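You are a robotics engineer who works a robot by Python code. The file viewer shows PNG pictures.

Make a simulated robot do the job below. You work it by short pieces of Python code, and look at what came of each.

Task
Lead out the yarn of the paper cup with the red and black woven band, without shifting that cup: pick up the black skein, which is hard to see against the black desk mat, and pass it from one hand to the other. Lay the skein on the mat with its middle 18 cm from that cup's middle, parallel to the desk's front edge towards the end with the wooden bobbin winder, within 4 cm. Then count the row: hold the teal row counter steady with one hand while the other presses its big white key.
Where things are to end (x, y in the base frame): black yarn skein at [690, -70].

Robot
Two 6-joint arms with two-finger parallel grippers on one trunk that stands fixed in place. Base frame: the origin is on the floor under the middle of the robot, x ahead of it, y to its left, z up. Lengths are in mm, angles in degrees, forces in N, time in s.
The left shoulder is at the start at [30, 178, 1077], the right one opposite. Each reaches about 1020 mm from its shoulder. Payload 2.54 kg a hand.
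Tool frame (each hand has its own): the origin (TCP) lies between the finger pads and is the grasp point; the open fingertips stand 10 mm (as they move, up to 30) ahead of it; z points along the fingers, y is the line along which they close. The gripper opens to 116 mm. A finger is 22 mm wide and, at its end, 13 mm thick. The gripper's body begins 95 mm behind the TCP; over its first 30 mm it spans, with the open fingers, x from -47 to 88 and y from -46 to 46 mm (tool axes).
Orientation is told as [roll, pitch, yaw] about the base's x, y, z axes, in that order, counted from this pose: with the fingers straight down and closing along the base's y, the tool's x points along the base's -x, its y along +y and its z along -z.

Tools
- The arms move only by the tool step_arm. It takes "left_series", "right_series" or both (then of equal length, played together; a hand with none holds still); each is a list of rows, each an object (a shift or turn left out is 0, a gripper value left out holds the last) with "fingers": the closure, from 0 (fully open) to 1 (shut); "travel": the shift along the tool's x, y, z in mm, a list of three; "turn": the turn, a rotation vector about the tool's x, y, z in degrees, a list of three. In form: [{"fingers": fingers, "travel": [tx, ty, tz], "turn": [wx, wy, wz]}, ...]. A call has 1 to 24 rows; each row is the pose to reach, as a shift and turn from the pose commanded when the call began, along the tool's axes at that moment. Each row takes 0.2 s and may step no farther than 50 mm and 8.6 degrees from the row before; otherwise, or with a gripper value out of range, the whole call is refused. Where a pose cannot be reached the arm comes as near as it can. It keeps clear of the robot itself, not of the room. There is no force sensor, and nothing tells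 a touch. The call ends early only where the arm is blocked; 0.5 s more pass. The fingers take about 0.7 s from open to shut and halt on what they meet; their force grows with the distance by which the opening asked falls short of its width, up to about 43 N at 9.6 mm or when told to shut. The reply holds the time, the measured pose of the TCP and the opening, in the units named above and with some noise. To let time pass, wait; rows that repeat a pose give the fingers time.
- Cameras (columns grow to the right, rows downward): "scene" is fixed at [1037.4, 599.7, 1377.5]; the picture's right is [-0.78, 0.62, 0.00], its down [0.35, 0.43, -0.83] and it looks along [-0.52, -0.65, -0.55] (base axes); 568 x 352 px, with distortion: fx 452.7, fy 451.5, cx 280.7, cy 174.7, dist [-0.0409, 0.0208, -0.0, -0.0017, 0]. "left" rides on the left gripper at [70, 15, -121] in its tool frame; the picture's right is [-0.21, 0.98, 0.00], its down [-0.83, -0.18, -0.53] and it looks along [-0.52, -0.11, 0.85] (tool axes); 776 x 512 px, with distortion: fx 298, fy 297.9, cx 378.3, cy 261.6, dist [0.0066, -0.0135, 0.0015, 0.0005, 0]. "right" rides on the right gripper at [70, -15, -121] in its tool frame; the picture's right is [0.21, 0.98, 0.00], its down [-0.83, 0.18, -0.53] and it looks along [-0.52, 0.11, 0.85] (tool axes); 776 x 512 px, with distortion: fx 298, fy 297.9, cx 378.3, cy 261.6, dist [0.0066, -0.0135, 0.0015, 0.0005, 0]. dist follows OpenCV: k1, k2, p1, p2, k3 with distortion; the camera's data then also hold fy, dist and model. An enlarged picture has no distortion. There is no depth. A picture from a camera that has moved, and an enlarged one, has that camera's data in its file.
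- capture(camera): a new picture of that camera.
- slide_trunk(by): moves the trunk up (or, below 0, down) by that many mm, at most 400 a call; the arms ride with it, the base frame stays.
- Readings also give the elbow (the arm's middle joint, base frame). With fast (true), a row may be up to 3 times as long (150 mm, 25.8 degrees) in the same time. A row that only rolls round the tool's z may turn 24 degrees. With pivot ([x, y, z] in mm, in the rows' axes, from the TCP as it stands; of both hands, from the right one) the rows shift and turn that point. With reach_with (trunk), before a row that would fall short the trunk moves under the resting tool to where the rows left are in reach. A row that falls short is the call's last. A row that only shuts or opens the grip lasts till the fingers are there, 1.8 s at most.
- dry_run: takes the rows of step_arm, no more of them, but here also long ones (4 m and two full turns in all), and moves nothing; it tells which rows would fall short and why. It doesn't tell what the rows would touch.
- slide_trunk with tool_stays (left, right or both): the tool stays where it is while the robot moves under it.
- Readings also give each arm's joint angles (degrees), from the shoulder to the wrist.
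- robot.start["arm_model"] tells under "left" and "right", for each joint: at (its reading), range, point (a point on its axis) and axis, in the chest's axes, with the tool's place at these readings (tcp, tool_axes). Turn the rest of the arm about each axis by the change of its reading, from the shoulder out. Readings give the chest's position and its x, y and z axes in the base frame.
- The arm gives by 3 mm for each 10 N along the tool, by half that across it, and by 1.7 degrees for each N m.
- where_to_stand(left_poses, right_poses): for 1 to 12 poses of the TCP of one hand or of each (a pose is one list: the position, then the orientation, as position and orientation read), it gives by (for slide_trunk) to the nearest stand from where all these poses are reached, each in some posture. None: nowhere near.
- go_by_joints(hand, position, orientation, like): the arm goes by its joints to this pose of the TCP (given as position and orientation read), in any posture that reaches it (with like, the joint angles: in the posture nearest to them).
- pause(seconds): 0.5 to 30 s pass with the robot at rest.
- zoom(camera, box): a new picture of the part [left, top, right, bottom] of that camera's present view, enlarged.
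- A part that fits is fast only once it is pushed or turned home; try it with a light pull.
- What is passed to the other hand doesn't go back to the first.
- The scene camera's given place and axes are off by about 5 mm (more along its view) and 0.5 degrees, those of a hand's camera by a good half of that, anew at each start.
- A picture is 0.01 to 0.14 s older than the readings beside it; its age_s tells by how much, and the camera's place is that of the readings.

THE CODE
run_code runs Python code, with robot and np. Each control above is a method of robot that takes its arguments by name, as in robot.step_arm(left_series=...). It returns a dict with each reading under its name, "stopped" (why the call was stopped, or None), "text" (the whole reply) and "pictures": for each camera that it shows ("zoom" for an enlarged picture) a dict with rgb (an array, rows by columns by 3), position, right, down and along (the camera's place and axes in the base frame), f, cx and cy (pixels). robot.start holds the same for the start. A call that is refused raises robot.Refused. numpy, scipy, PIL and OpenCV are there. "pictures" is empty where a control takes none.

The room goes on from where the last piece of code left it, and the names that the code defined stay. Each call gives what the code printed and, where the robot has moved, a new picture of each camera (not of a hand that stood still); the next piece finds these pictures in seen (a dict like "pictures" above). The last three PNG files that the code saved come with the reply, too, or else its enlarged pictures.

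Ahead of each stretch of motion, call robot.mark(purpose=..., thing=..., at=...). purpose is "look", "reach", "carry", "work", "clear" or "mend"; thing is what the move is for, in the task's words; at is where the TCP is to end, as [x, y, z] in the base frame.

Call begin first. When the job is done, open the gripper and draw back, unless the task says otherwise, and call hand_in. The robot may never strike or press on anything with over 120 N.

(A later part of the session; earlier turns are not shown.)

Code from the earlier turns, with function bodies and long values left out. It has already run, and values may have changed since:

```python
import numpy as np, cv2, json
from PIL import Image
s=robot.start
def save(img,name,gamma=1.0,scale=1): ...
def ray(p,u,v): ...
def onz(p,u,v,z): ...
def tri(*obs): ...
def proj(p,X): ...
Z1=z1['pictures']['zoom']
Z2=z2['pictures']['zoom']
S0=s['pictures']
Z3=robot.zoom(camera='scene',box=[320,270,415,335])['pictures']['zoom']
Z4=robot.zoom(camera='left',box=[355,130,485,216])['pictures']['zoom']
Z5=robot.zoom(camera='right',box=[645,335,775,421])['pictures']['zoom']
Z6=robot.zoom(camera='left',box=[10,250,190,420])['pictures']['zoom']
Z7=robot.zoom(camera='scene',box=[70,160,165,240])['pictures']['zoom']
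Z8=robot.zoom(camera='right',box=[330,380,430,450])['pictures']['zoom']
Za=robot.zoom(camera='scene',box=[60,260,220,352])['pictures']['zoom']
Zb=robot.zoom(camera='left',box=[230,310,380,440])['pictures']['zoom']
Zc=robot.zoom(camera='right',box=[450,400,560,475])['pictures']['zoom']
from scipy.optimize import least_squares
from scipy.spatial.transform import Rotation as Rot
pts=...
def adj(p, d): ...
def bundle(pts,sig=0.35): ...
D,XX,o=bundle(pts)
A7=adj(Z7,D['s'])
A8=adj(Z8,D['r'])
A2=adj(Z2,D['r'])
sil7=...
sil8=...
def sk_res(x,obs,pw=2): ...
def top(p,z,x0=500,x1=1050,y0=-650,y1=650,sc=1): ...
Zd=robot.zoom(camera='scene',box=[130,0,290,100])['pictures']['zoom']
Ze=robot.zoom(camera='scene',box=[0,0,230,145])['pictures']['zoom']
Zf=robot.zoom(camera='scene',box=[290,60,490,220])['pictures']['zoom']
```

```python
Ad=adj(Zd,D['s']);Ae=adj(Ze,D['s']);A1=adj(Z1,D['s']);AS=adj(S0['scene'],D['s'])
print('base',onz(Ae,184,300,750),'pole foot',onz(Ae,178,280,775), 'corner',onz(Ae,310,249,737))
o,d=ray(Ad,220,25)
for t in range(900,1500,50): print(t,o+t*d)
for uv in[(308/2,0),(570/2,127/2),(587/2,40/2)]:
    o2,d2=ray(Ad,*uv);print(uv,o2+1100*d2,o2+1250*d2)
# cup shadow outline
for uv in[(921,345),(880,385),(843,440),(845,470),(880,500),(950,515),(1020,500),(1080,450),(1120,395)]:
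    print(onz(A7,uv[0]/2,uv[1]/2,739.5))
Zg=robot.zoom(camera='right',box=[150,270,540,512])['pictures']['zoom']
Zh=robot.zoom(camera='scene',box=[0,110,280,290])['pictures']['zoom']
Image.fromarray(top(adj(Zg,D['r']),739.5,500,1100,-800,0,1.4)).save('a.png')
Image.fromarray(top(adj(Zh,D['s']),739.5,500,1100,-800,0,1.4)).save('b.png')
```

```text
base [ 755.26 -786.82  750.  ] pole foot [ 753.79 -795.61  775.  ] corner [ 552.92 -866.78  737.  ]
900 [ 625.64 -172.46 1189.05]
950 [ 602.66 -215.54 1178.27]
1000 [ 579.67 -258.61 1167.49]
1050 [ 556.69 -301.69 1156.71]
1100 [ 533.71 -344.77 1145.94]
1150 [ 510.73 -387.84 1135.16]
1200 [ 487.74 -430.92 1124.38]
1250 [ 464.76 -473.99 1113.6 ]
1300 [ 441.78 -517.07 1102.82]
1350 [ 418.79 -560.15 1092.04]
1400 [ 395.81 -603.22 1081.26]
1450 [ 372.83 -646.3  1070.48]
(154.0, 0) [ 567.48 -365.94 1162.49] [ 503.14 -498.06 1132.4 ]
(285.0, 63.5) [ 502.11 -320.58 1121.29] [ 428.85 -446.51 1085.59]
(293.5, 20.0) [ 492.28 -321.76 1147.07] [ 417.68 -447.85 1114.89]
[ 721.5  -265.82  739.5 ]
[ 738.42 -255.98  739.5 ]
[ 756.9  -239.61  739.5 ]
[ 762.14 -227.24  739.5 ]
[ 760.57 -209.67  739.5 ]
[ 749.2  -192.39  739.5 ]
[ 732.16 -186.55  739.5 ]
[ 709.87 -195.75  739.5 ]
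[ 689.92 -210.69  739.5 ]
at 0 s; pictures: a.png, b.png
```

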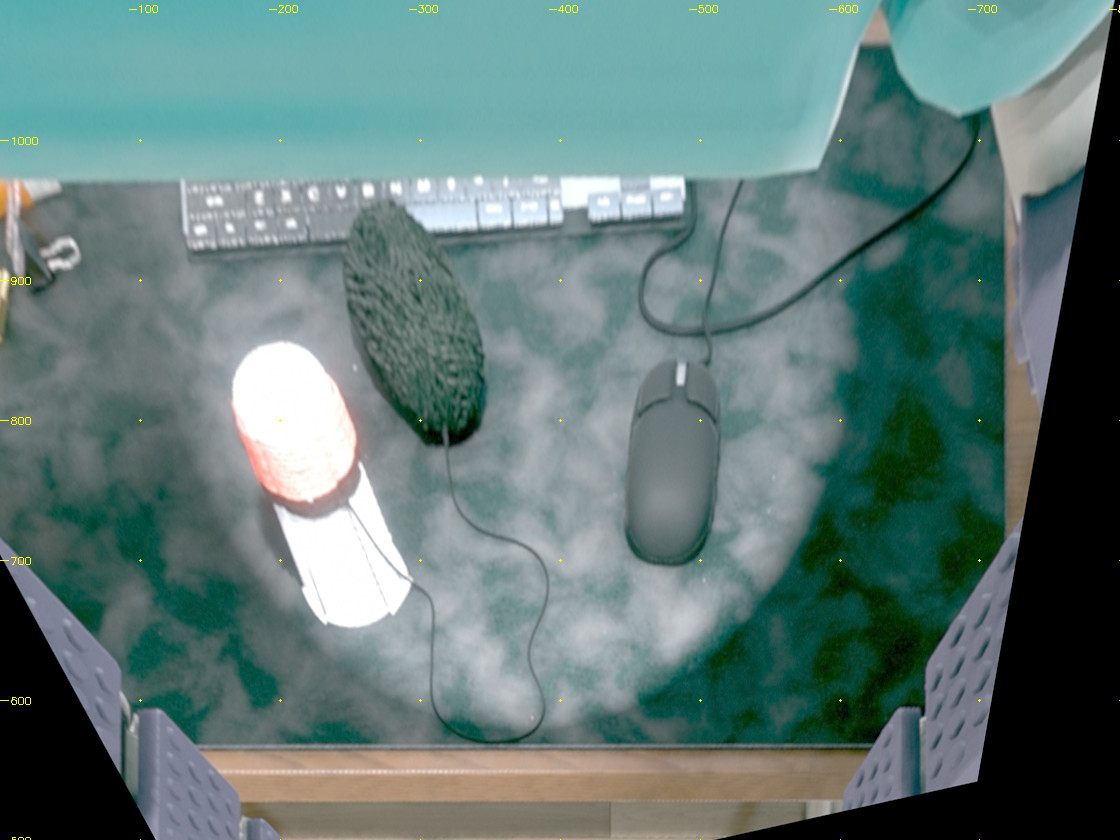

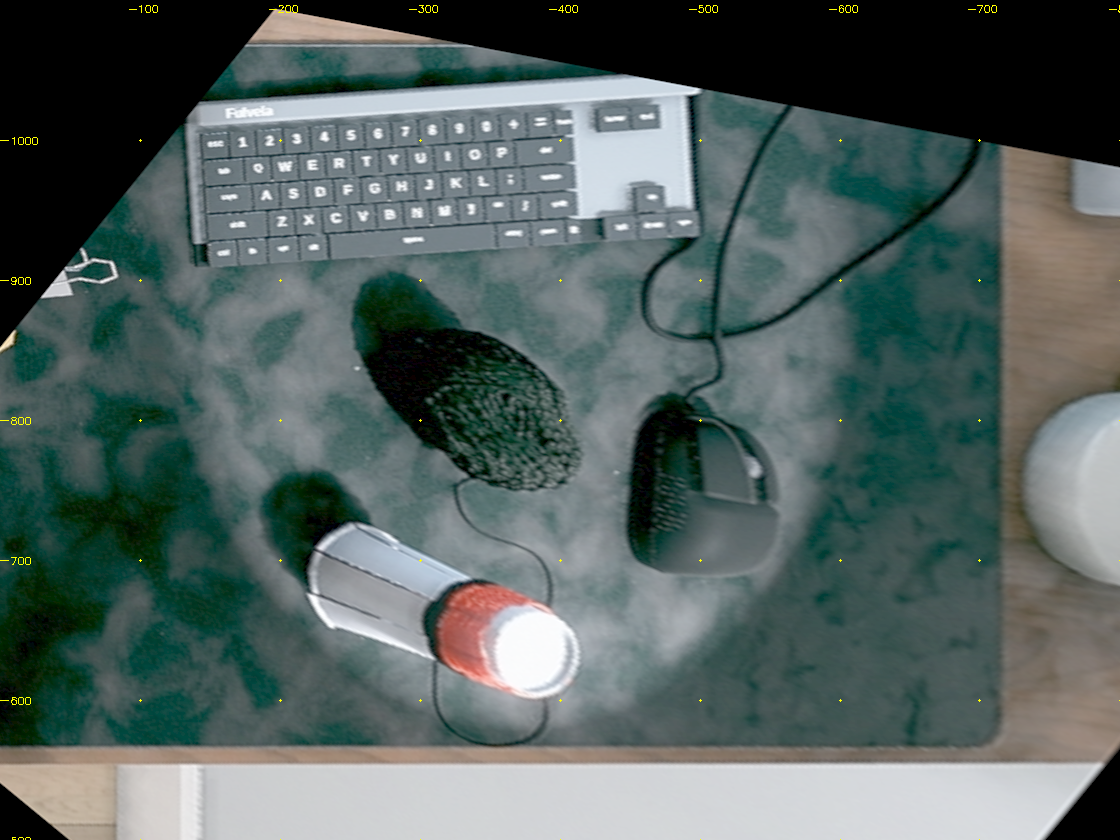

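```python
Af=adj(Zf,D['s'])
def onplane(p,u,v,P0,n):
    o,d=ray(p,u,v);n=np.array(n,float);return o+d*((np.array(P0)-o)@n)/(d@n)
L0=np.array(s['left_position'])
for n,uv in dict(k1=(688,467),k2=(677,531),k3=(660,591),tip_in=(624,636),tip_out=(642,651),piv=(622,340),k1b=(364,308),k2b=(359,366),k3b=(357,423),tipb=(374,492),padtop=(378,438)).items():
    print(n,onplane(Af,uv[0]/2,uv[1]/2,L0+[11,0,0],[1,0,0])-L0)
print('lamp elbow',onplane(Ae,111,45,[754,-796,0],[0.5,-0.86,0]))
R0=np.diag([-1.,1,-1])
def Rof(o): return Rot.from_euler('xyz',o,degrees=True).as_matrix()@R0
def oof(R): return Rot.from_matrix(R@R0.T).as_euler('xyz',degrees=True)
def RT(yaw,tilt): return Rof([0,-tilt,yaw])   # tilt>0: the body leans to the camera's side
print(RT(31,35))
def arm(hand,P,R,trunk=0):
    sh=np.array([30,177.7 if hand=='left' else -178.6,1076+trunk])
    W=P-245*R[:,2];h=W[:2]-sh[:2];r=np.linalg.norm(h);e=np.r_[h/r,0]
    F=W-100*e;rr=r-100;dz=W[2]-sh[2];d=np.hypot(rr,dz)
    a=np.arccos(np.clip((353.6**2+d*d-326.5**2)/(2*353.6*d),-1,1))+np.arctan2(dz,rr)
    E=sh+353.6*(np.cos(a)*e+[0,0,np.sin(a)])
    j6=np.degrees(np.arccos(R[:,2]@e))
    return dict(S=sh,E=E,F=F,W=W,d=d,j2=90-np.degrees(a),j4=np.degrees(np.arccos((F-E)[2]/np.linalg.norm(F-E))),j6=j6)
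LM=np.array([518,-375,1138.]);LA=np.array([0.52,0,-0.854])
e1=np.array([0,1.,0]);e2=np.cross(LA,e1)
lamp=[LM-LA*t+r*(np.cos(a)*e1+np.sin(a)*e2) for t,r in[(0,48),(30,46),(60,40),(90,30),(115,15)] for a in np.linspace(0,2*np.pi,24,endpoint=False)]
lamp+=list(np.linspace([470,-380,1215],[770,-800,1090],30));lamp=np.array(lamp)
def segd(Pts,A,B):
    t=np.clip((Pts-A)@(B-A)/((B-A)@(B-A)),0,1);return np.linalg.norm(Pts-(A+t[:,None]*(B-A)),axis=1).min()
def lampclear(P,R,trunk):
    a=arm('right',P,R,trunk)
    return np.array([segd(lamp,a['S'],a['E']),segd(lamp,a['E'],a['F']),segd(lamp,a['F'],a['W']),segd(lamp,a['W'],P)])
SK=np.array([818.4,-306.2,767.3]);psi=30.7
el=np.array([np.cos(np.radians(psi)),np.sin(np.radians(psi)),0])
for tr in(0,-60,-120):
  for T in(25,30,35,40,45):
    R=RT(psi,T);P=SK-24*el-12*R[:,2]+[0,0,1]
    a=arm('right',P,R,tr);print(tr,T,P,a['W'],a['E'],round(a['d']),lampclear(P,R,tr))
```

```text
k1 [11.   69.62 64.78]
k2 [11.   70.12 40.11]
k3 [11.   68.13 14.64]
tip_in [ 11.    57.62 -10.52]
tip_out [ 11.    65.66 -12.29]
piv [11.   37.2  97.67]
k1b [ 11.   -75.73  63.77]
k2b [ 11.   -75.85  39.09]
k3b [ 11.   -74.46  14.61]
tipb [ 11.   -62.69 -11.13]
padtop [ 11.   -63.15  13.19]
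lamp elbow [ 753.38 -796.36 1071.47]
[[-0.7  -0.52  0.49]
 [-0.42  0.86  0.3 ]
 [-0.57  0.   -0.82]]
0 25 [ 793.4  -321.04  779.18] [ 704.37 -373.9  1001.22] [ 351.81 -271.8  1189.07] 607 [131.13  41.79 164.85 217.48]
0 30 [ 792.6  -321.52  778.69] [ 687.27 -384.06  990.87] [ 348.06 -278.02 1194.27] 595 [129.85  41.83 165.71 214.83]
0 35 [ 791.85 -321.97  778.13] [ 671.01 -393.71  978.82] [ 345.26 -284.4  1196.21] 584 [128.45  45.55 166.76 215.63]
0 40 [ 791.13 -322.39  777.49] [ 655.72 -402.79  965.17] [ 343.41 -290.89 1195.16] 575 [126.36  51.52 170.45 219.41]
0 45 [ 790.47 -322.79  776.79] [ 641.51 -411.23  950.03] [ 342.43 -297.46 1191.29] 568 [123.98  60.19 177.82 225.06]
-60 25 [ 793.4  -321.04  779.18] [ 704.37 -373.9  1001.22] [ 337.57 -267.68 1165.99] 602 [148.2   52.61 164.85 217.48]
-60 30 [ 792.6  -321.52  778.69] [ 687.27 -384.06  990.87] [ 332.74 -273.23 1172.29] 589 [147.96  54.07 165.71 214.83]
-60 35 [ 791.85 -321.97  778.13] [ 671.01 -393.71  978.82] [ 329.17 -278.99 1175.54] 577 [146.94  57.57 166.76 215.63]
-60 40 [ 791.13 -322.39  777.49] [ 655.72 -402.79  965.17] [ 326.86 -284.96 1175.98] 567 [145.58  64.2  170.45 219.41]
-60 45 [ 790.47 -322.79  776.79] [ 641.51 -411.23  950.03] [ 325.78 -291.12 1173.75] 558 [143.85  72.64 177.82 225.06]
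-120 25 [ 793.4  -321.04  779.18] [ 704.37 -373.9  1001.22] [ 322.53 -263.32 1135.67] 604 [166.76  67.08 164.85 217.48]
-120 30 [ 792.6  -321.52  778.69] [ 687.27 -384.06  990.87] [ 316.25 -268.08 1143.31] 590 [167.94  68.52 165.71 214.83]
-120 35 [ 791.85 -321.97  778.13] [ 671.01 -393.71  978.82] [ 311.49 -273.06 1148.03] 577 [168.79  72.48 166.76 215.63]
-120 40 [ 791.13 -322.39  777.49] [ 655.72 -402.79  965.17] [ 308.26 -278.3  1150.08] 565 [168.88  79.6  170.45 219.41]
-120 45 [ 790.47 -322.79  776.79] [ 641.51 -411.23  950.03] [ 306.54 -283.8  1149.62] 554 [168.04  87.94 177.82 225.06]
at 0 s; pictures: none, as the robot has not moved
```

```python
Rg=RT(psi,50);Pg=SK-24*el-12*Rg[:,2]+[0,0,1]
for T in(45,50,55):
    R=RT(psi,T);P=SK-24*el-12*R[:,2]+[0,0,1];print(T,P,lampclear(P,R,-120))
robot.mark(purpose='reach',thing='black yarn skein',at=[float(v) for v in Pg.round()])
r=robot.slide_trunk(by=-120)
print(r['text'])
st=r
Zi=robot.zoom(camera='scene',box=[200,0,568,228])['pictures']['zoom']
save(Zi['rgb'],'a.png',0.6,2)
```

```text
45 [ 790.47 -322.79  776.79] [168.04  87.94 177.82 225.06]
50 [ 789.86 -323.15  776.01] [166.32  97.28 189.01 232.14]
55 [ 789.31 -323.47  775.18] [163.94 107.17 203.35 241.51]
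t: 2.0
left_position: [542.0, 235.8, 861.8]
left_orientation: [0.2, 0.1, 0.0]
left_gripper_width: 116.1
left_joint angles: [6.5, 22.9, 0.0, 122.2, 0.0, 90.0, -6.5]
left_elbow: [166.5, 196.1, 1283.8]
right_position: [320.2, -411.3, 857.8]
right_orientation: [0.0, 0.1, 0.0]
right_gripper_width: 116.0
right_joint angles: [38.9, 2.8, 0.0, 129.1, 0.0, 90.0, -38.8]
right_elbow: [43.9, -188.8, 1309.6]
trunk travel left (down, up): [-5.0, 535.0]
chest position: [1.6, 0.1, 956.4]
chest axes: [[1.0, 0.0, -0.0021], [0.0, 1.0, 0.0003], [0.0021, -0.0003, 1.0]]
at 2 s; pictures: scene, right, left, a.png
```

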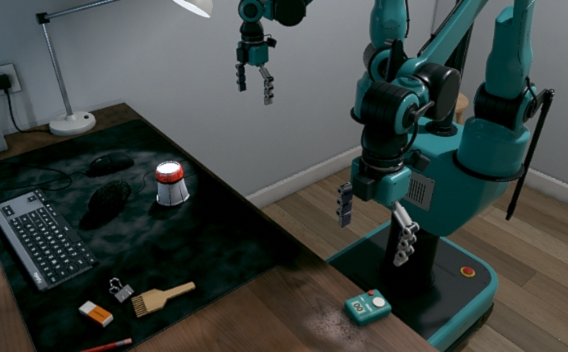

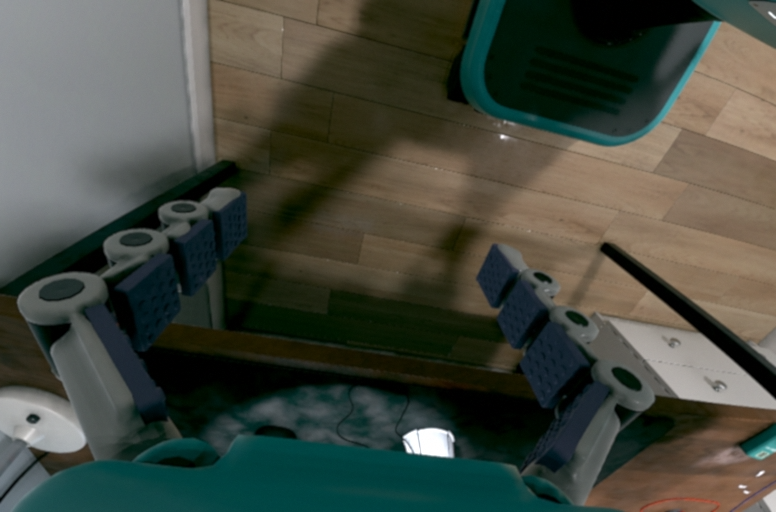

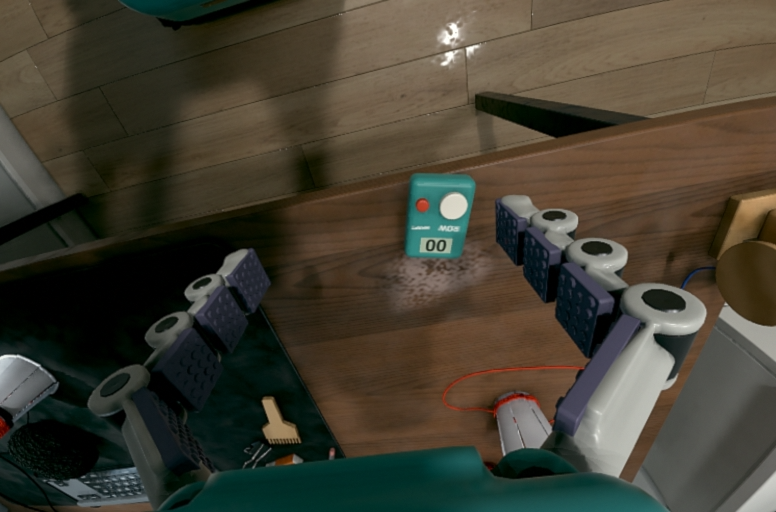

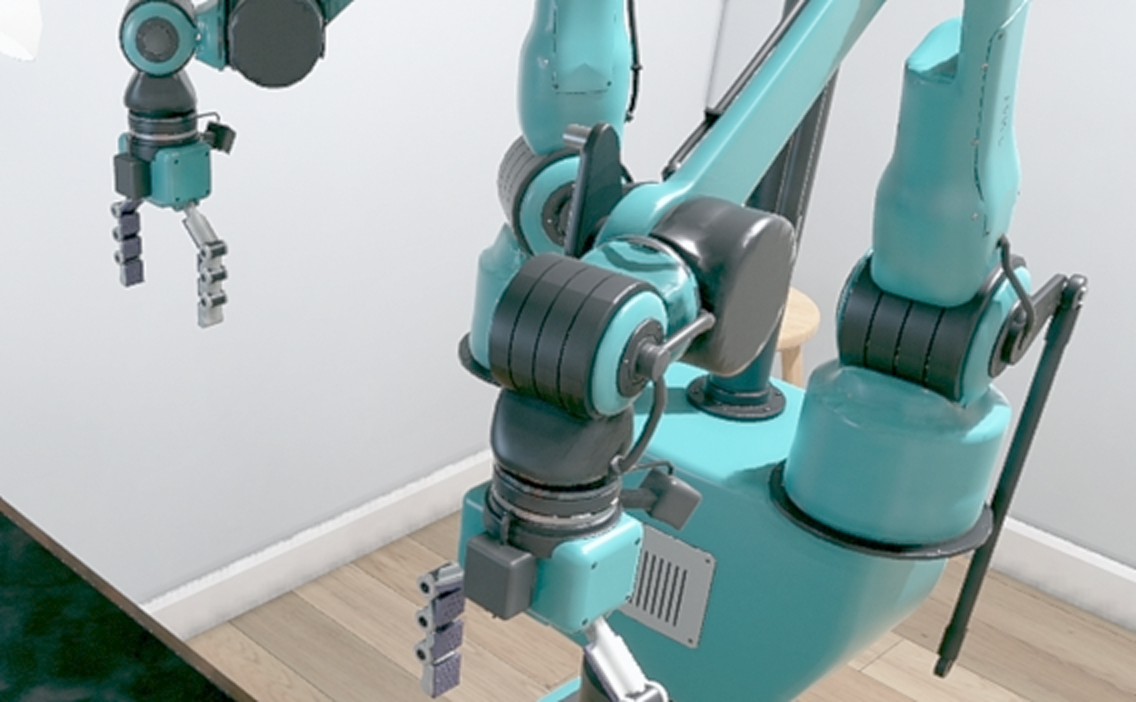

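```python
Zj=robot.zoom(camera='scene',box=[350,0,510,130])['pictures']['zoom'];Aj=adj(Zj,D['s'])
Zk=robot.zoom(camera='scene',box=[165,0,335,110])['pictures']['zoom'];Ak=adj(Zk,D['s'])
aL=arm('left',np.array(st['left_position']),Rof(st['left_orientation']),-119)
aR=arm('right',np.array(st['right_position']),Rof(st['right_orientation']),-119)
print(aL,aR)
def overlay(Z,A,pts3,name,g=0.6,sc=2):
    im=cv2.resize((np.clip(Z['rgb']/255.,0,1)**g*255).astype(np.uint8),None,fx=sc,fy=sc,interpolation=cv2.INTER_CUBIC)
    for X in pts3:
        u,v=proj(A,X)*sc
        if abs(u)<1e4 and abs(v)<1e4: cv2.circle(im,(int(u),int(v)),2,(255,0,0),-1)
    Image.fromarray(im).save(name)
pl=list(np.linspace(aL['E'],aL['F'],15))+list(np.linspace(aL['F'],aL['W'],5))+[aL['F']+[0,0,z] for z in(20,40,60,80,100)]
overlay(Zj,Aj,pl,'a.png')
pr=list(np.linspace(aR['E'],aR['F'],15))+list(np.linspace(aR['F'],aR['W'],5))+list(lamp)
overlay(Zk,Ak,pr,'b.png')
Zl=robot.zoom(camera='left',box=[385,165,500,265])['pictures']['zoom']
save(Zl['rgb'],'c.png',0.8)
SL1=seen['left'] if 'seen' in globals() else None
```

```text
{'S': array([ 30. , 177.7, 957. ]), 'E': array([ 169.07,  193.24, 1281.73]), 'F': array([ 443.05,  223.84, 1106.8 ]), 'W': array([ 542.43,  234.94, 1106.8 ]), 'd': np.float64(441.78666699667286), 'j2': np.float64(23.31219935268895), 'j4': np.float64(122.39735432889667), 'j6': np.float64(90.07717674110793)} {'S': array([  30. , -178.6,  957. ]), 'E': array([  45.62, -191.1 , 1310.03]), 'F': array([ 242.57, -348.8 , 1102.8 ]), 'W': array([ 320.63, -411.3 , 1102.8 ]), 'd': np.float64(308.8842920204832), 'j2': np.float64(3.2434989641333942), 'j4': np.float64(129.398734542543), 'j6': np.float64(90.07806092750083)}
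at 2 s; pictures: a.png, b.png, c.png
```

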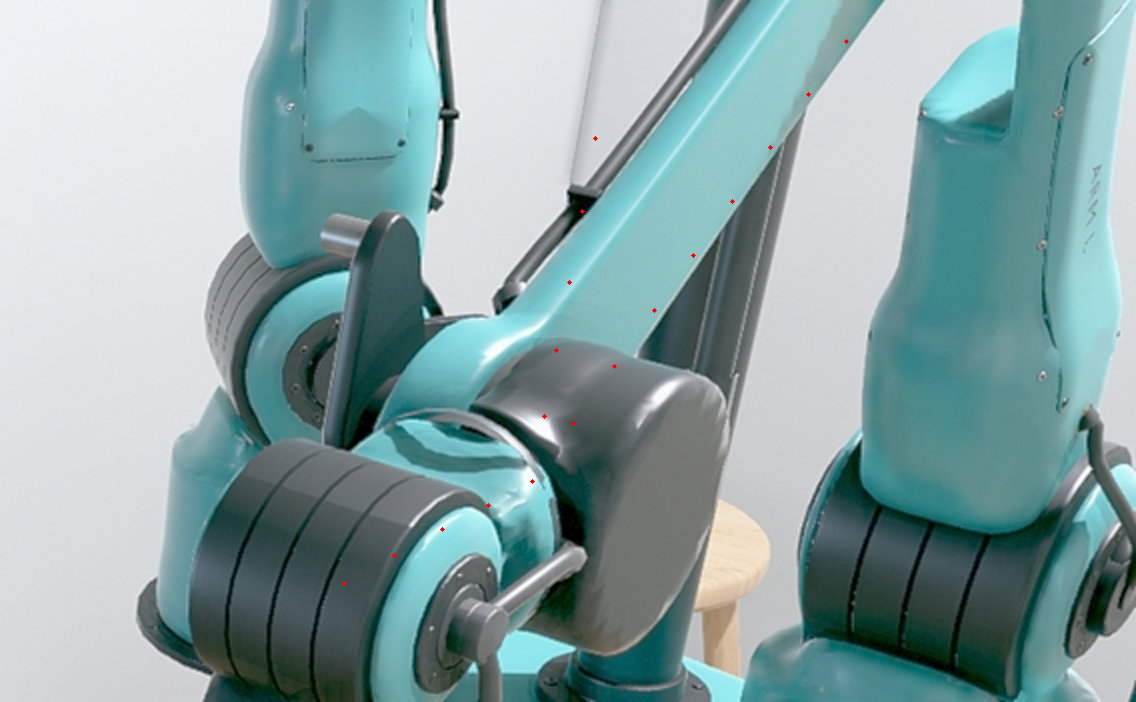

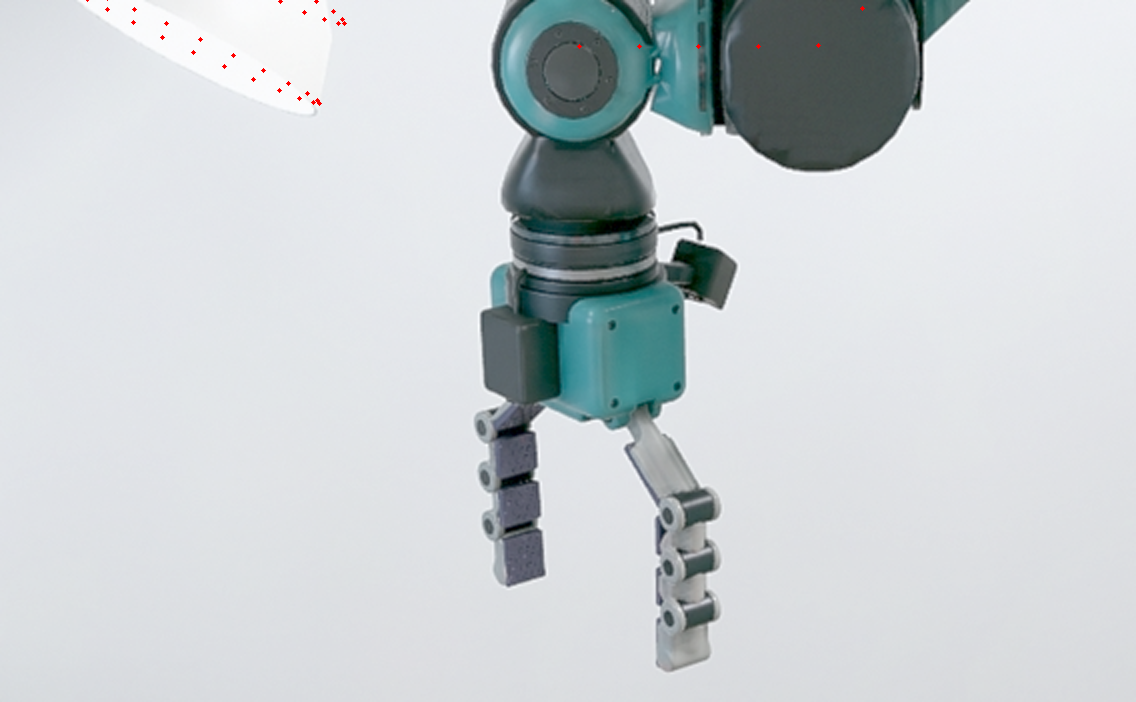

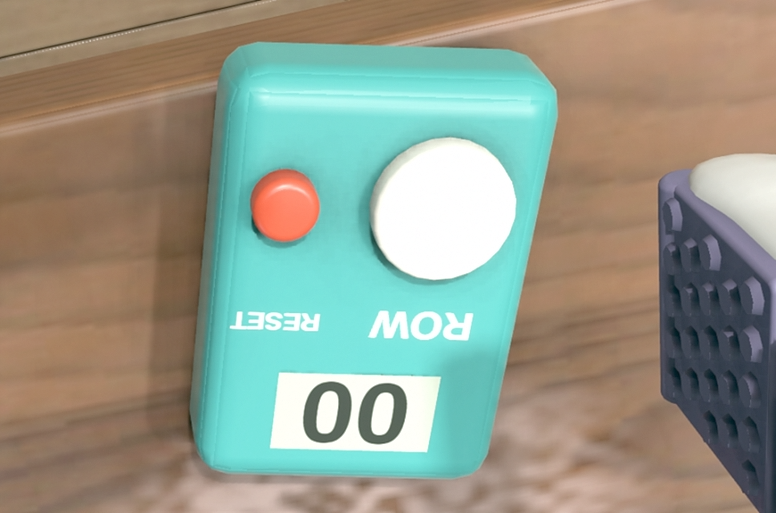

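```python
from scipy.interpolate import CubicSpline, PchipInterpolator
from scipy.spatial.transform import RotationSpline
def pose(h): return np.array(st[h+'_position'],float),Rof(st[h+'_orientation'])
def ease(n,a=0.25):
    t=np.linspace(0,1,2001);v=np.minimum(1,np.minimum(t,1-t)/a);v=np.sin(v*np.pi/2)
    c=np.cumsum(v);c=(c-c[0])/(c[-1]-c[0]);return np.interp(np.arange(1,n+1)/n,t,c)
def path(keys,n,a=0.25):
    # keys: list of (P,R); smooth path through them, n rows
    P=np.array([k[0] for k in keys],float);Rs=Rot.from_matrix([k[1] for k in keys])
    dl=np.maximum(np.linalg.norm(np.diff(P,axis=0),axis=1),np.degrees((Rs[:-1].inv()*Rs[1:]).magnitude())*5.8)
    u=np.r_[0,np.cumsum(dl)];u/=u[-1]
    cs=CubicSpline(u,P,bc_type='natural');rv=CubicSpline(u,(Rs[0].inv()*Rs).as_rotvec(),bc_type='natural')
    return [(cs(t),(Rs[0]*Rot.from_rotvec(rv(t))).as_matrix()) for t in ease(n,a)]
def rows(h,poses,fing=None):
    P0,Rr=pose(h);out=[];pp,pr=P0,Rr;ms=ma=0
    for i,(P,R) in enumerate(poses):
        d={'travel':[float(v) for v in Rr.T@(P-P0)],'turn':[float(v) for v in np.degrees(Rot.from_matrix(Rr.T@R).as_rotvec())]}
        if fing is not None and fing[i] is not None: d['fingers']=float(fing[i])
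        ms=max(ms,np.linalg.norm(P-pp));ma=max(ma,np.degrees(Rot.from_matrix(pr.T@R).magnitude()));pp,pr=P,R
        out.append(d)
    print(h,len(out),'rows, max step',round(ms,1),'mm',round(ma,1),'deg')
    return out
def lampgap(P,R):
    a=arm('right',P,R,-119);e=(a['W']-a['F'])/100;l=np.array([-e[1],e[0],0])
    lev=min(segd(lamp,a['F']+k*l,a['F']+k*l+[0,0,62]+15*e) for k in(-45,45))-15
    return np.array([segd(lamp,a['S'],a['E'])-60,segd(lamp,a['E'],a['F'])-38,segd(lamp,a['F'],a['W'])-58,segd(lamp,a['W'],P)-50,lev]).round()
def handpts(P,R,w):
    q=[]
    adv=20*(1-(w/116)**2)
    for sg in(-1,1):
        for z in np.arange(-72,11,6):
            for x in(-12,0,12):
                for t in(0,13 if z>-8 else 22): q.append((x,sg*(w/2+t),z+adv))
    for x in np.linspace(-47,35,6):
        for y in np.linspace(-46,46,6):
            for z in(-95,-110,-125,-150,-180,-210): q.append((x,y,z))
    for x in(60,90):
        for y in(-30,0,30):
            for z in(-110,-125,-145): q.append((x,y,z))
    return P+np.array(q)@R.T
CUP=np.array([687.5,-252,739.5])
def cupgap(Q):
    h=Q[:,2]-739.5;rad=np.interp(h,[0,50,75,83],[40,32,30,26]);dr=np.hypot(*(Q[:,:2]-CUP[:2]).T)-rad
    dz=h-83
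    return float(np.where(dz>0,np.hypot(np.maximum(dr,0),dz),dr).min())
psi=31.
Rg=RT(psi,47);Pg=SK-24*el-12*Rg[:,2]+[0,0,1]
Ppre=Pg-105*el+[0,0,48]
P0,Rr=pose('right')
pa=path([(P0,Rr),(np.array([500,-402,830.]),RT(17,30)),(Ppre,Rg)],14)
for P,R in pa+path([(Ppre,Rg),(Pg,Rg)],5):
    Q=handpts(P,R,92);print(P,oof(R).round(),arm('right',P,R,-119)['W'].round(),lampgap(P,R),round(cupgap(Q)),Q[:,2].min().round())
fg=[None]*5+[0.2]*9
rw=rows('right',pa,fg)
print(robot.dry_run(right_series=rw+rows('right',[(Pg,Rg)]))['text'])
```

```text
[ 327.02 -411.09  856.5 ] [ 0. -1.  1.] [ 322. -412. 1101.] [380. 183.  92. 100. 158.] 336 843.0
[ 346.07 -410.5   852.9 ] [ 0. -5.  3.] [ 326. -413. 1097.] [374. 181.  90.  98. 155.] 320 838.0
[ 373.65 -409.56  847.81] [  1. -10.   5.] [ 332. -416. 1089.] [364. 178.  87.  95. 151.] 295 832.0
[ 404.61 -408.31  842.43] [  1. -16.   8.] [ 340. -421. 1078.] [348. 174.  85.  93. 144.] 267 826.0
[ 436.11 -406.7   837.53] [  1. -21.  11.] [ 351. -426. 1066.] [328. 167.  83.  91. 136.] 239 820.0
[ 468.16 -404.61  833.3 ] [  0. -26.  14.] [ 365. -432. 1054.] [306. 159.  78.  86. 126.] 210 816.0
[ 500.92 -401.92  829.92] [ -0. -30.  17.] [ 383. -438. 1042.] [283. 150.  71.  79. 114.] 181 812.0
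[ 534.48 -398.53  827.5 ] [ -0. -34.  20.] [ 406. -444. 1031.] [258. 136.  66.  74.  98.] 152 810.0
[ 568.73 -394.55  825.93] [ -0. -37.  22.] [ 431. -450. 1021.] [234. 121.  62.  70.  81.] 123 808.0
[ 603.53 -390.1   825.02] [ -0. -40.  25.] [ 460. -455. 1012.] [211. 105.  62.  70.  60.] 94 807.0
[ 638.58 -385.32  824.6 ] [ -0. -43.  27.] [ 490. -460. 1005.] [188.  88.  64.  77.  44.] 68 807.0
[ 670.22 -380.85  824.48] [ -0. -45.  29.] [ 519. -465.  998.] [169.  73.  67.  88.  40.] 49 806.0
[ 692.16 -377.7   824.48] [ -0. -46.  30.] [ 539. -468.  993.] [156.  64.  69.  98.  44.] 40 807.0
[ 699.96 -376.58  824.48] [ -0. -47.  31.] [ 546. -469.  992.] [151.  61.  70. 102.  47.] 39 807.0
[ 712.12 -369.36  818.02] [ -0. -47.  31.] [ 559. -462.  985.] [143.  57.  74. 110.  57.] 30 800.0
[ 734.09 -356.31  806.34] [ -0. -47.  31.] [ 581. -449.  973.] [130.  53.  84. 126.  76.] 18 788.0
[ 756.16 -343.21  794.6 ] [ -0. -47.  31.] [ 603. -435.  962.] [119.  51.  98. 145.  89.] 13 777.0
[ 778.13 -330.16  782.92] [ -0. -47.  31.] [ 625. -422.  950.] [111.  51. 114. 166. 103.] 15 765.0
[ 790.24 -322.97  776.48] [ -0. -47.  31.] [ 637. -415.  944.] [107.  53. 124. 178. 112.] 15 759.0
right 14 rows, max step 35.4 mm 6.3 deg
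right 1 rows, max step 485.1 mm 55.9 deg
every row is in reach
at 2 s; pictures: scene
```

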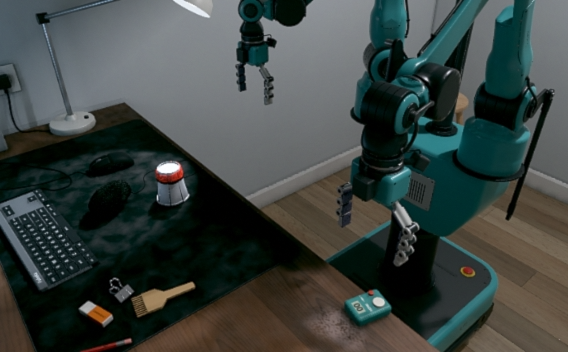

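```python
Ppre=Pg-105*el+[0,0,35]
pa=path([(P0,Rr),(np.array([500,-403,820.]),RT(17,30)),(Ppre,Rg)],14)
print(np.min([lampgap(P,R) for P,R in pa],axis=0),min(cupgap(handpts(P,R,92)) for P,R in pa))
fg=[None]*5+[0.2]*9
robot.mark(purpose='reach',thing='black yarn skein',at=[float(v) for v in Pg.round()])
st=robot.step_arm(right_series=rows('right',pa,fg));print(st['text'])
Zm=robot.zoom(camera='scene',box=[60,0,340,230])['pictures']['zoom']
save(Zm['rgb'],'a.png',0.55,2)
C1=robot.capture(camera='right')['pictures']['right']
save(C1['rgb'],'b.png',0.5,1.5)
```

```text
[145.  67.  71.  79.  52.] 34.514337754990734
right 14 rows, max step 35.4 mm 6.3 deg
t: 5.8
left_position: [544.4, 236.0, 860.2]
left_orientation: [0.2, 0.1, 0.0]
left_gripper_width: 116.1
left_joint angles: [6.5, 22.9, 0.0, 122.4, 0.0, 89.9, -6.5]
left_elbow: [166.5, 196.1, 1283.8]
right_position: [699.6, -376.8, 809.8]
right_orientation: [0.1, -46.9, 30.9]
right_gripper_width: 92.7
right_joint angles: [29.5, 45.5, 0.0, 133.4, 43.1, 68.8, -68.9]
right_elbow: [249.7, -300.9, 1204.8]
right joints allow a turn about the tool's z of: [240.0, -100.0]
trunk travel left (down, up): [-5.0, 535.0]
chest position: [3.2, 0.3, 956.4]
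chest axes: [[1.0, 0.0, -0.0032], [0.0, 1.0, 0.0007], [0.0032, -0.0007, 1.0]]
at 6 s; pictures: scene, right, a.png, b.png
```

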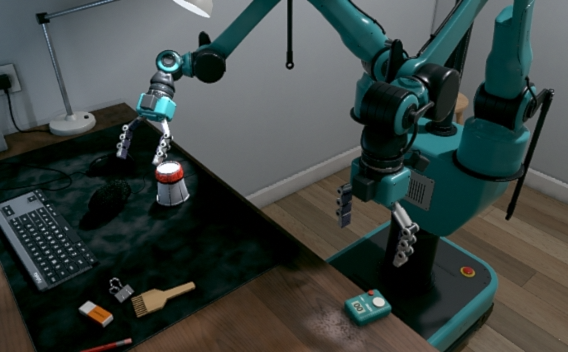

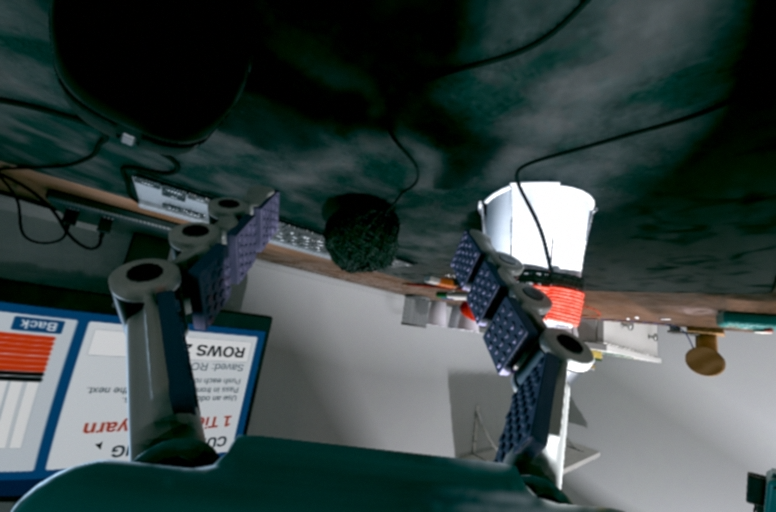

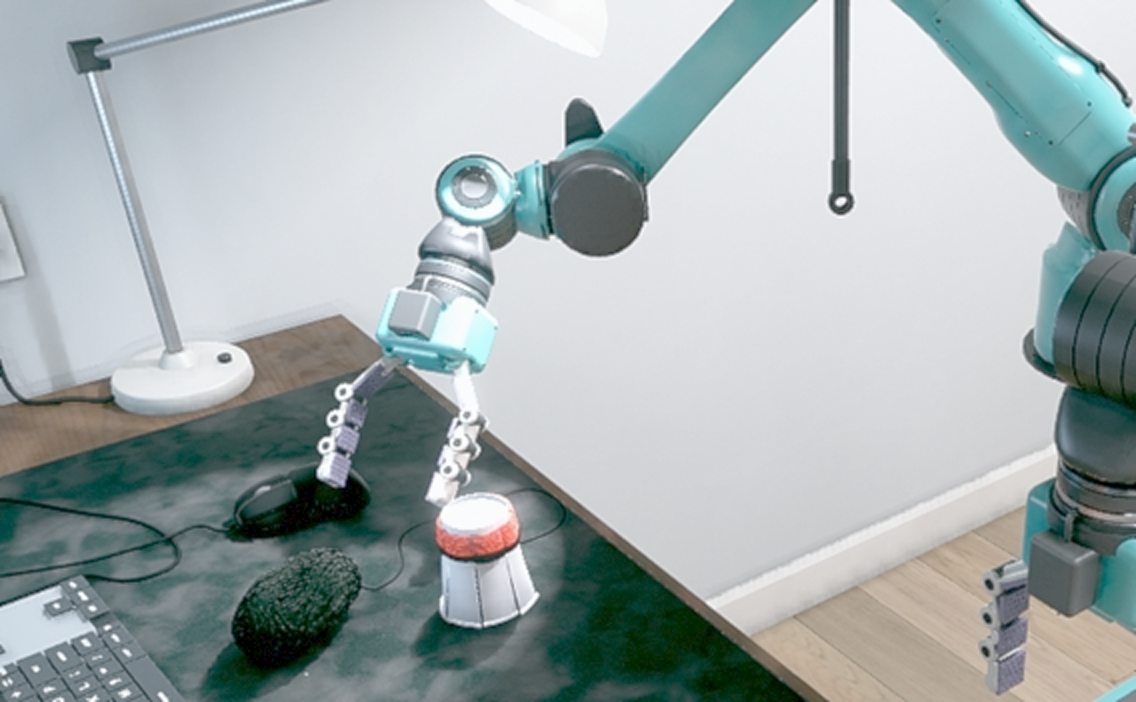

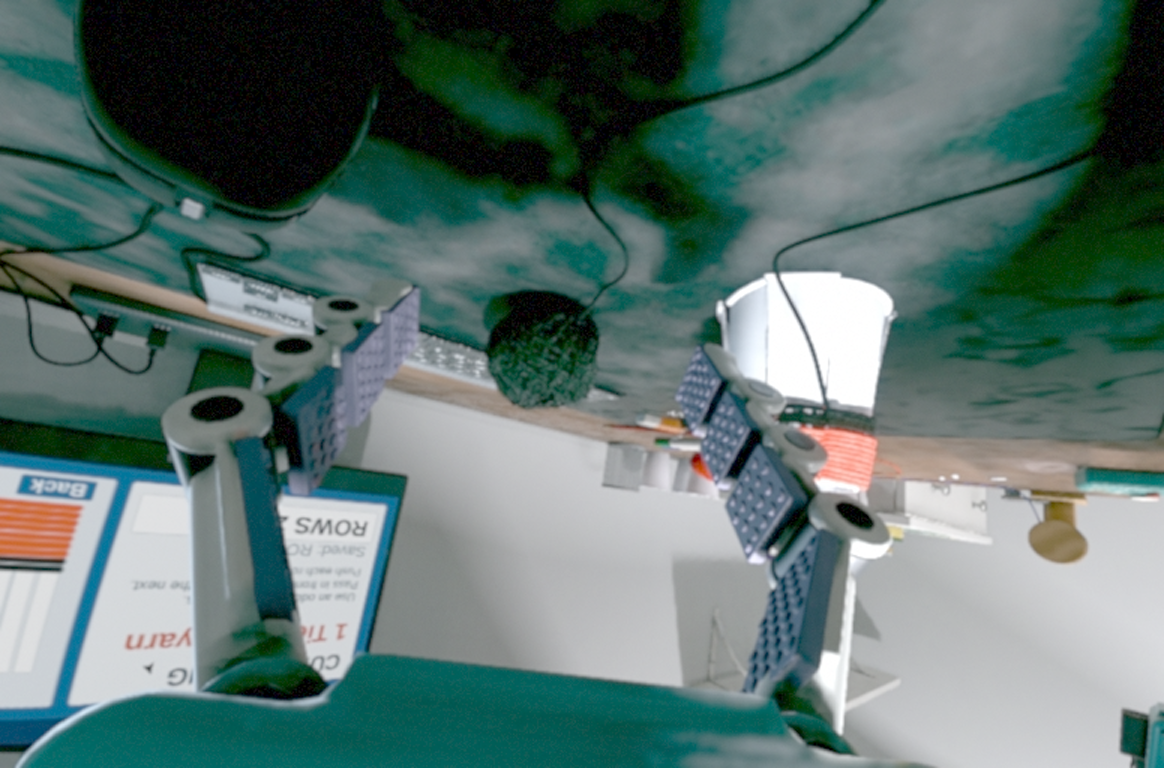

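```python
Zn=robot.zoom(camera='right',box=[290,175,440,285])['pictures']['zoom'];An=adj(Zn,D['r'])
def skpts(c,R,a=57.4,b=35,h=29,pw=2.5,n=13,m=28):
    q=[]
    for x in np.sin(np.linspace(-1.5,1.5,n)):
        k=(1-abs(x)**pw)**(1/pw)
        for t in np.linspace(0,2*np.pi,m,endpoint=False): q.append((a*x,b*k*np.cos(t),h*k*np.sin(t)))
    return c+np.array(q)@R.T
RS=Rot.from_euler('z',30.7,degrees=True).as_matrix()
overlay(Zn,An,skpts(SK,RS),'a.png',0.5,1)
save(Zn['rgb'],'b.png',0.5)
Zo=robot.zoom(camera='right',box=[0,290,290,500])['pictures']['zoom']
save(np.rot90(Zo['rgb'],2),'c.png',0.8)
```

```text
at 6 s; pictures: a.png, b.png, c.png
```

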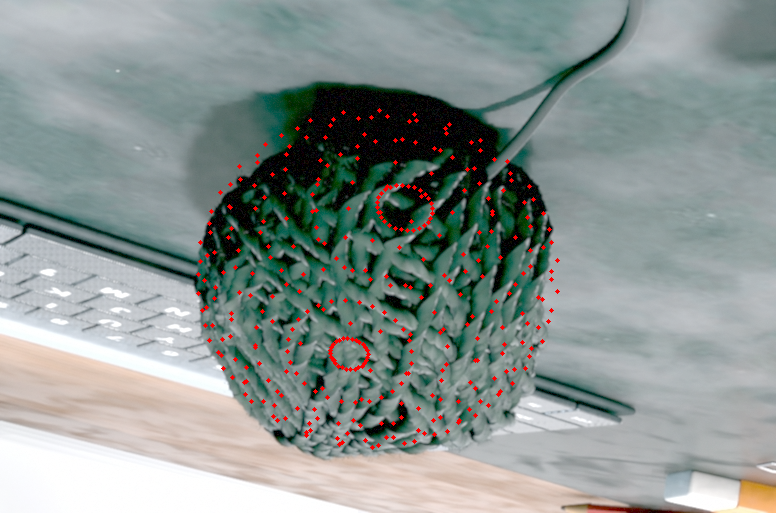

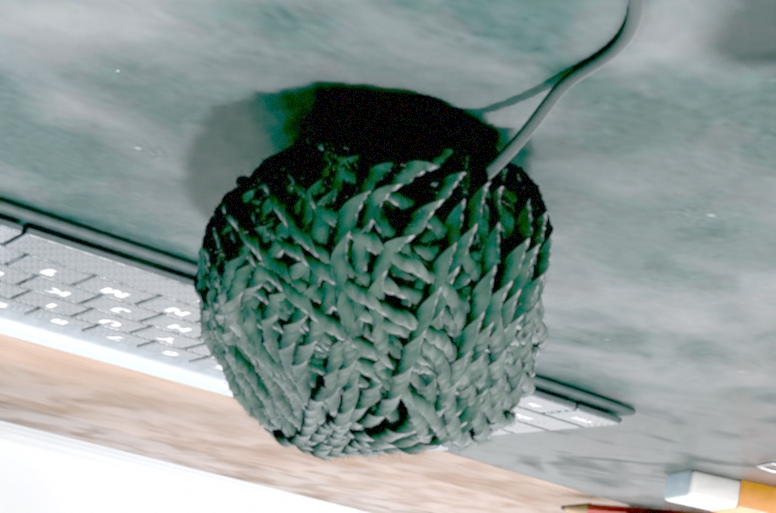

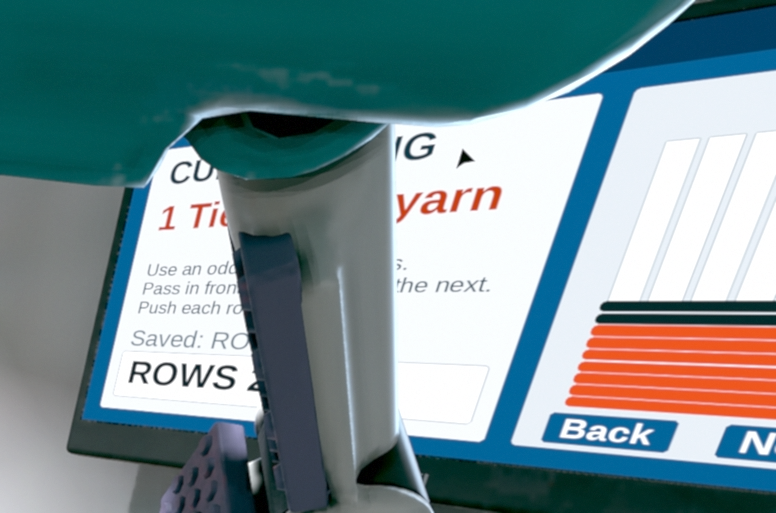

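```python
P0,Rr=pose('right');AC=adj(C1,D['r'])
for uv,sg in[((418,288),-1),((417,345),-1),((700,347),1),((677,400),1)]:
    X=onplane(AC,uv[0]/1.5,uv[1]/1.5,P0+sg*46.35*Rr[:,1],Rr[:,1]);print(Rr.T@(X-P0))
Pg=SK-23*el-12*Rg[:,2]+[0,0,1]
pa=path([(P0,Rr),(Pg,Rg)],6,0.4)
print(np.min([lampgap(P,R) for P,R in pa],axis=0),min(cupgap(handpts(P,R,92)) for P,R in pa))
robot.mark(purpose='reach',thing='black yarn skein',at=[float(v) for v in Pg.round()])
st=robot.step_arm(right_series=rows('right',pa+[(Pg,Rg)]*2,[None]*6+[0.5]*2));print(st['text'])
Zm=robot.zoom(camera='scene',box=[60,120,230,250])['pictures']['zoom']
save(Zm['rgb'],'a.png',0.55,2)
C2=robot.capture(camera='right')['pictures']['right']
save(C2['rgb'],'b.png',0.5,1.5)
```

```text
[ 17.27 -46.35   4.97]
[ -2.45 -46.35   6.7 ]
[11.51 46.35 18.  ]
[-11.35  46.35  18.62]
[107.  52.  85. 118.  65.] 13.449039018223942
right 8 rows, max step 26.1 mm 0.0 deg
t: 8.3
left_position: [544.4, 236.2, 860.2]
left_orientation: [0.1, 0.1, 0.0]
left_gripper_width: 116.1
left_joint angles: [6.5, 22.9, 0.0, 122.4, 0.0, 89.9, -6.5]
left_elbow: [164.9, 193.5, 1282.1]
right_position: [792.3, -320.9, 779.0]
right_orientation: [0.0, -46.9, 31.3]
right_gripper_width: 58.8
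right_joint angles: [21.1, 56.2, 0.0, 128.7, 40.4, 63.2, -62.3]
right_elbow: [306.7, -287.2, 1156.2]
right joints allow a turn about the tool's z of: [230.0, -110.0]
trunk travel left (down, up): [-5.0, 535.0]
chest position: [3.3, 0.6, 956.4]
chest axes: [[1.0, 0.0001, -0.0033], [-0.0001, 1.0, 0.0004], [0.0033, -0.0004, 1.0]]
at 8 s; pictures: scene, right, a.png, b.png
```

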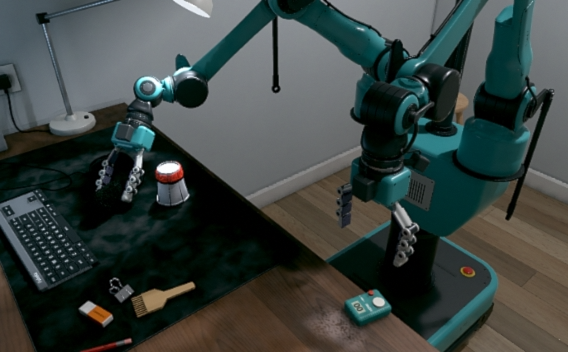

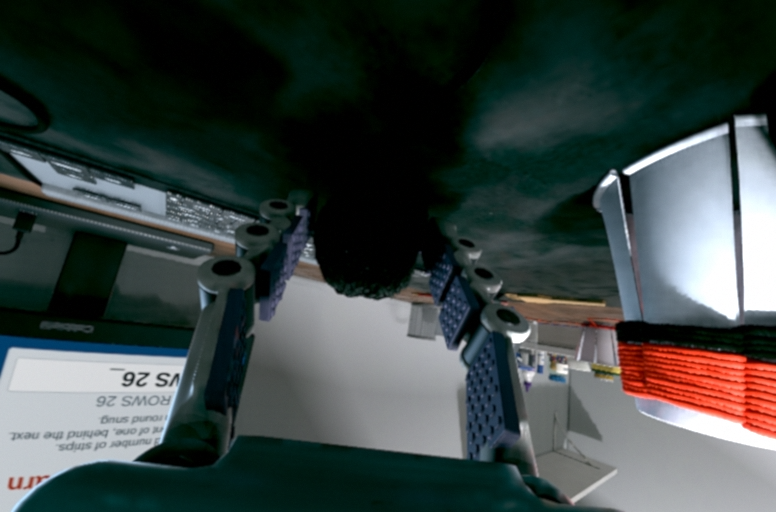

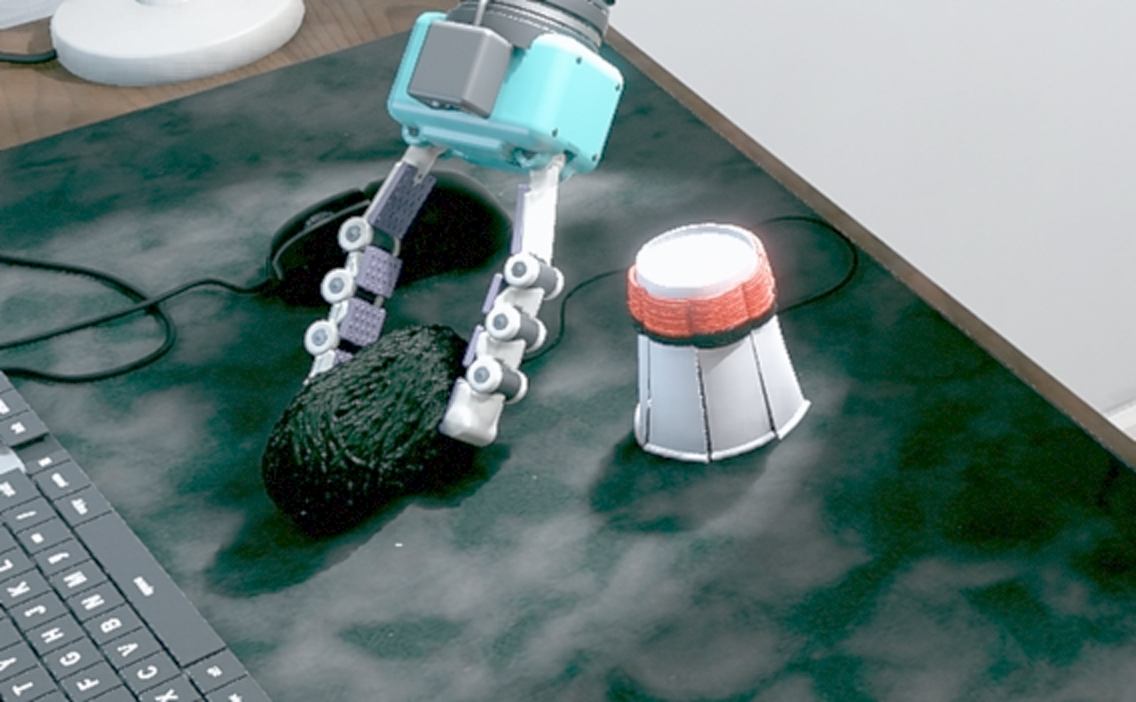

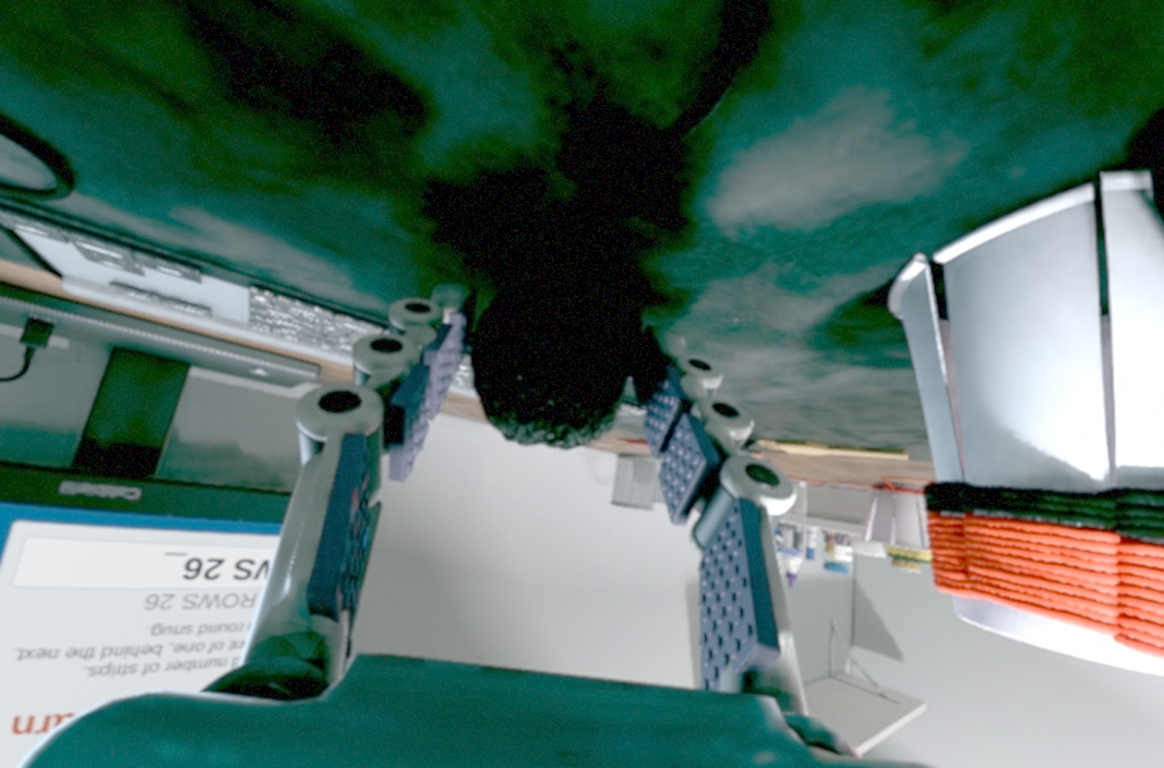

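```python
Zp=robot.zoom(camera='scene',box=[70,160,165,240])['pictures']['zoom'];Ap=adj(Zp,D['s'])
P0,Rr=pose('right')
tip=[P0+Rr@np.array([x,sg*29.4,z]) for sg in(-1,1) for x in(-11,11) for z in(0,10,20,30)]
overlay(Zp,Ap,list(sil3:=skpts(SK,RS,n=9,m=20))+tip,'a.png',0.5,2)
Zq=robot.zoom(camera='right',box=[255,150,505,315])['pictures']['zoom'];Aq=adj(Zq,D['r'])
overlay(Zq,Aq,tip,'b.png',0.45,1)
save(Zp['rgb'],'c.png',0.5,2)
```

```text
at 8 s; pictures: a.png, b.png, c.png
```

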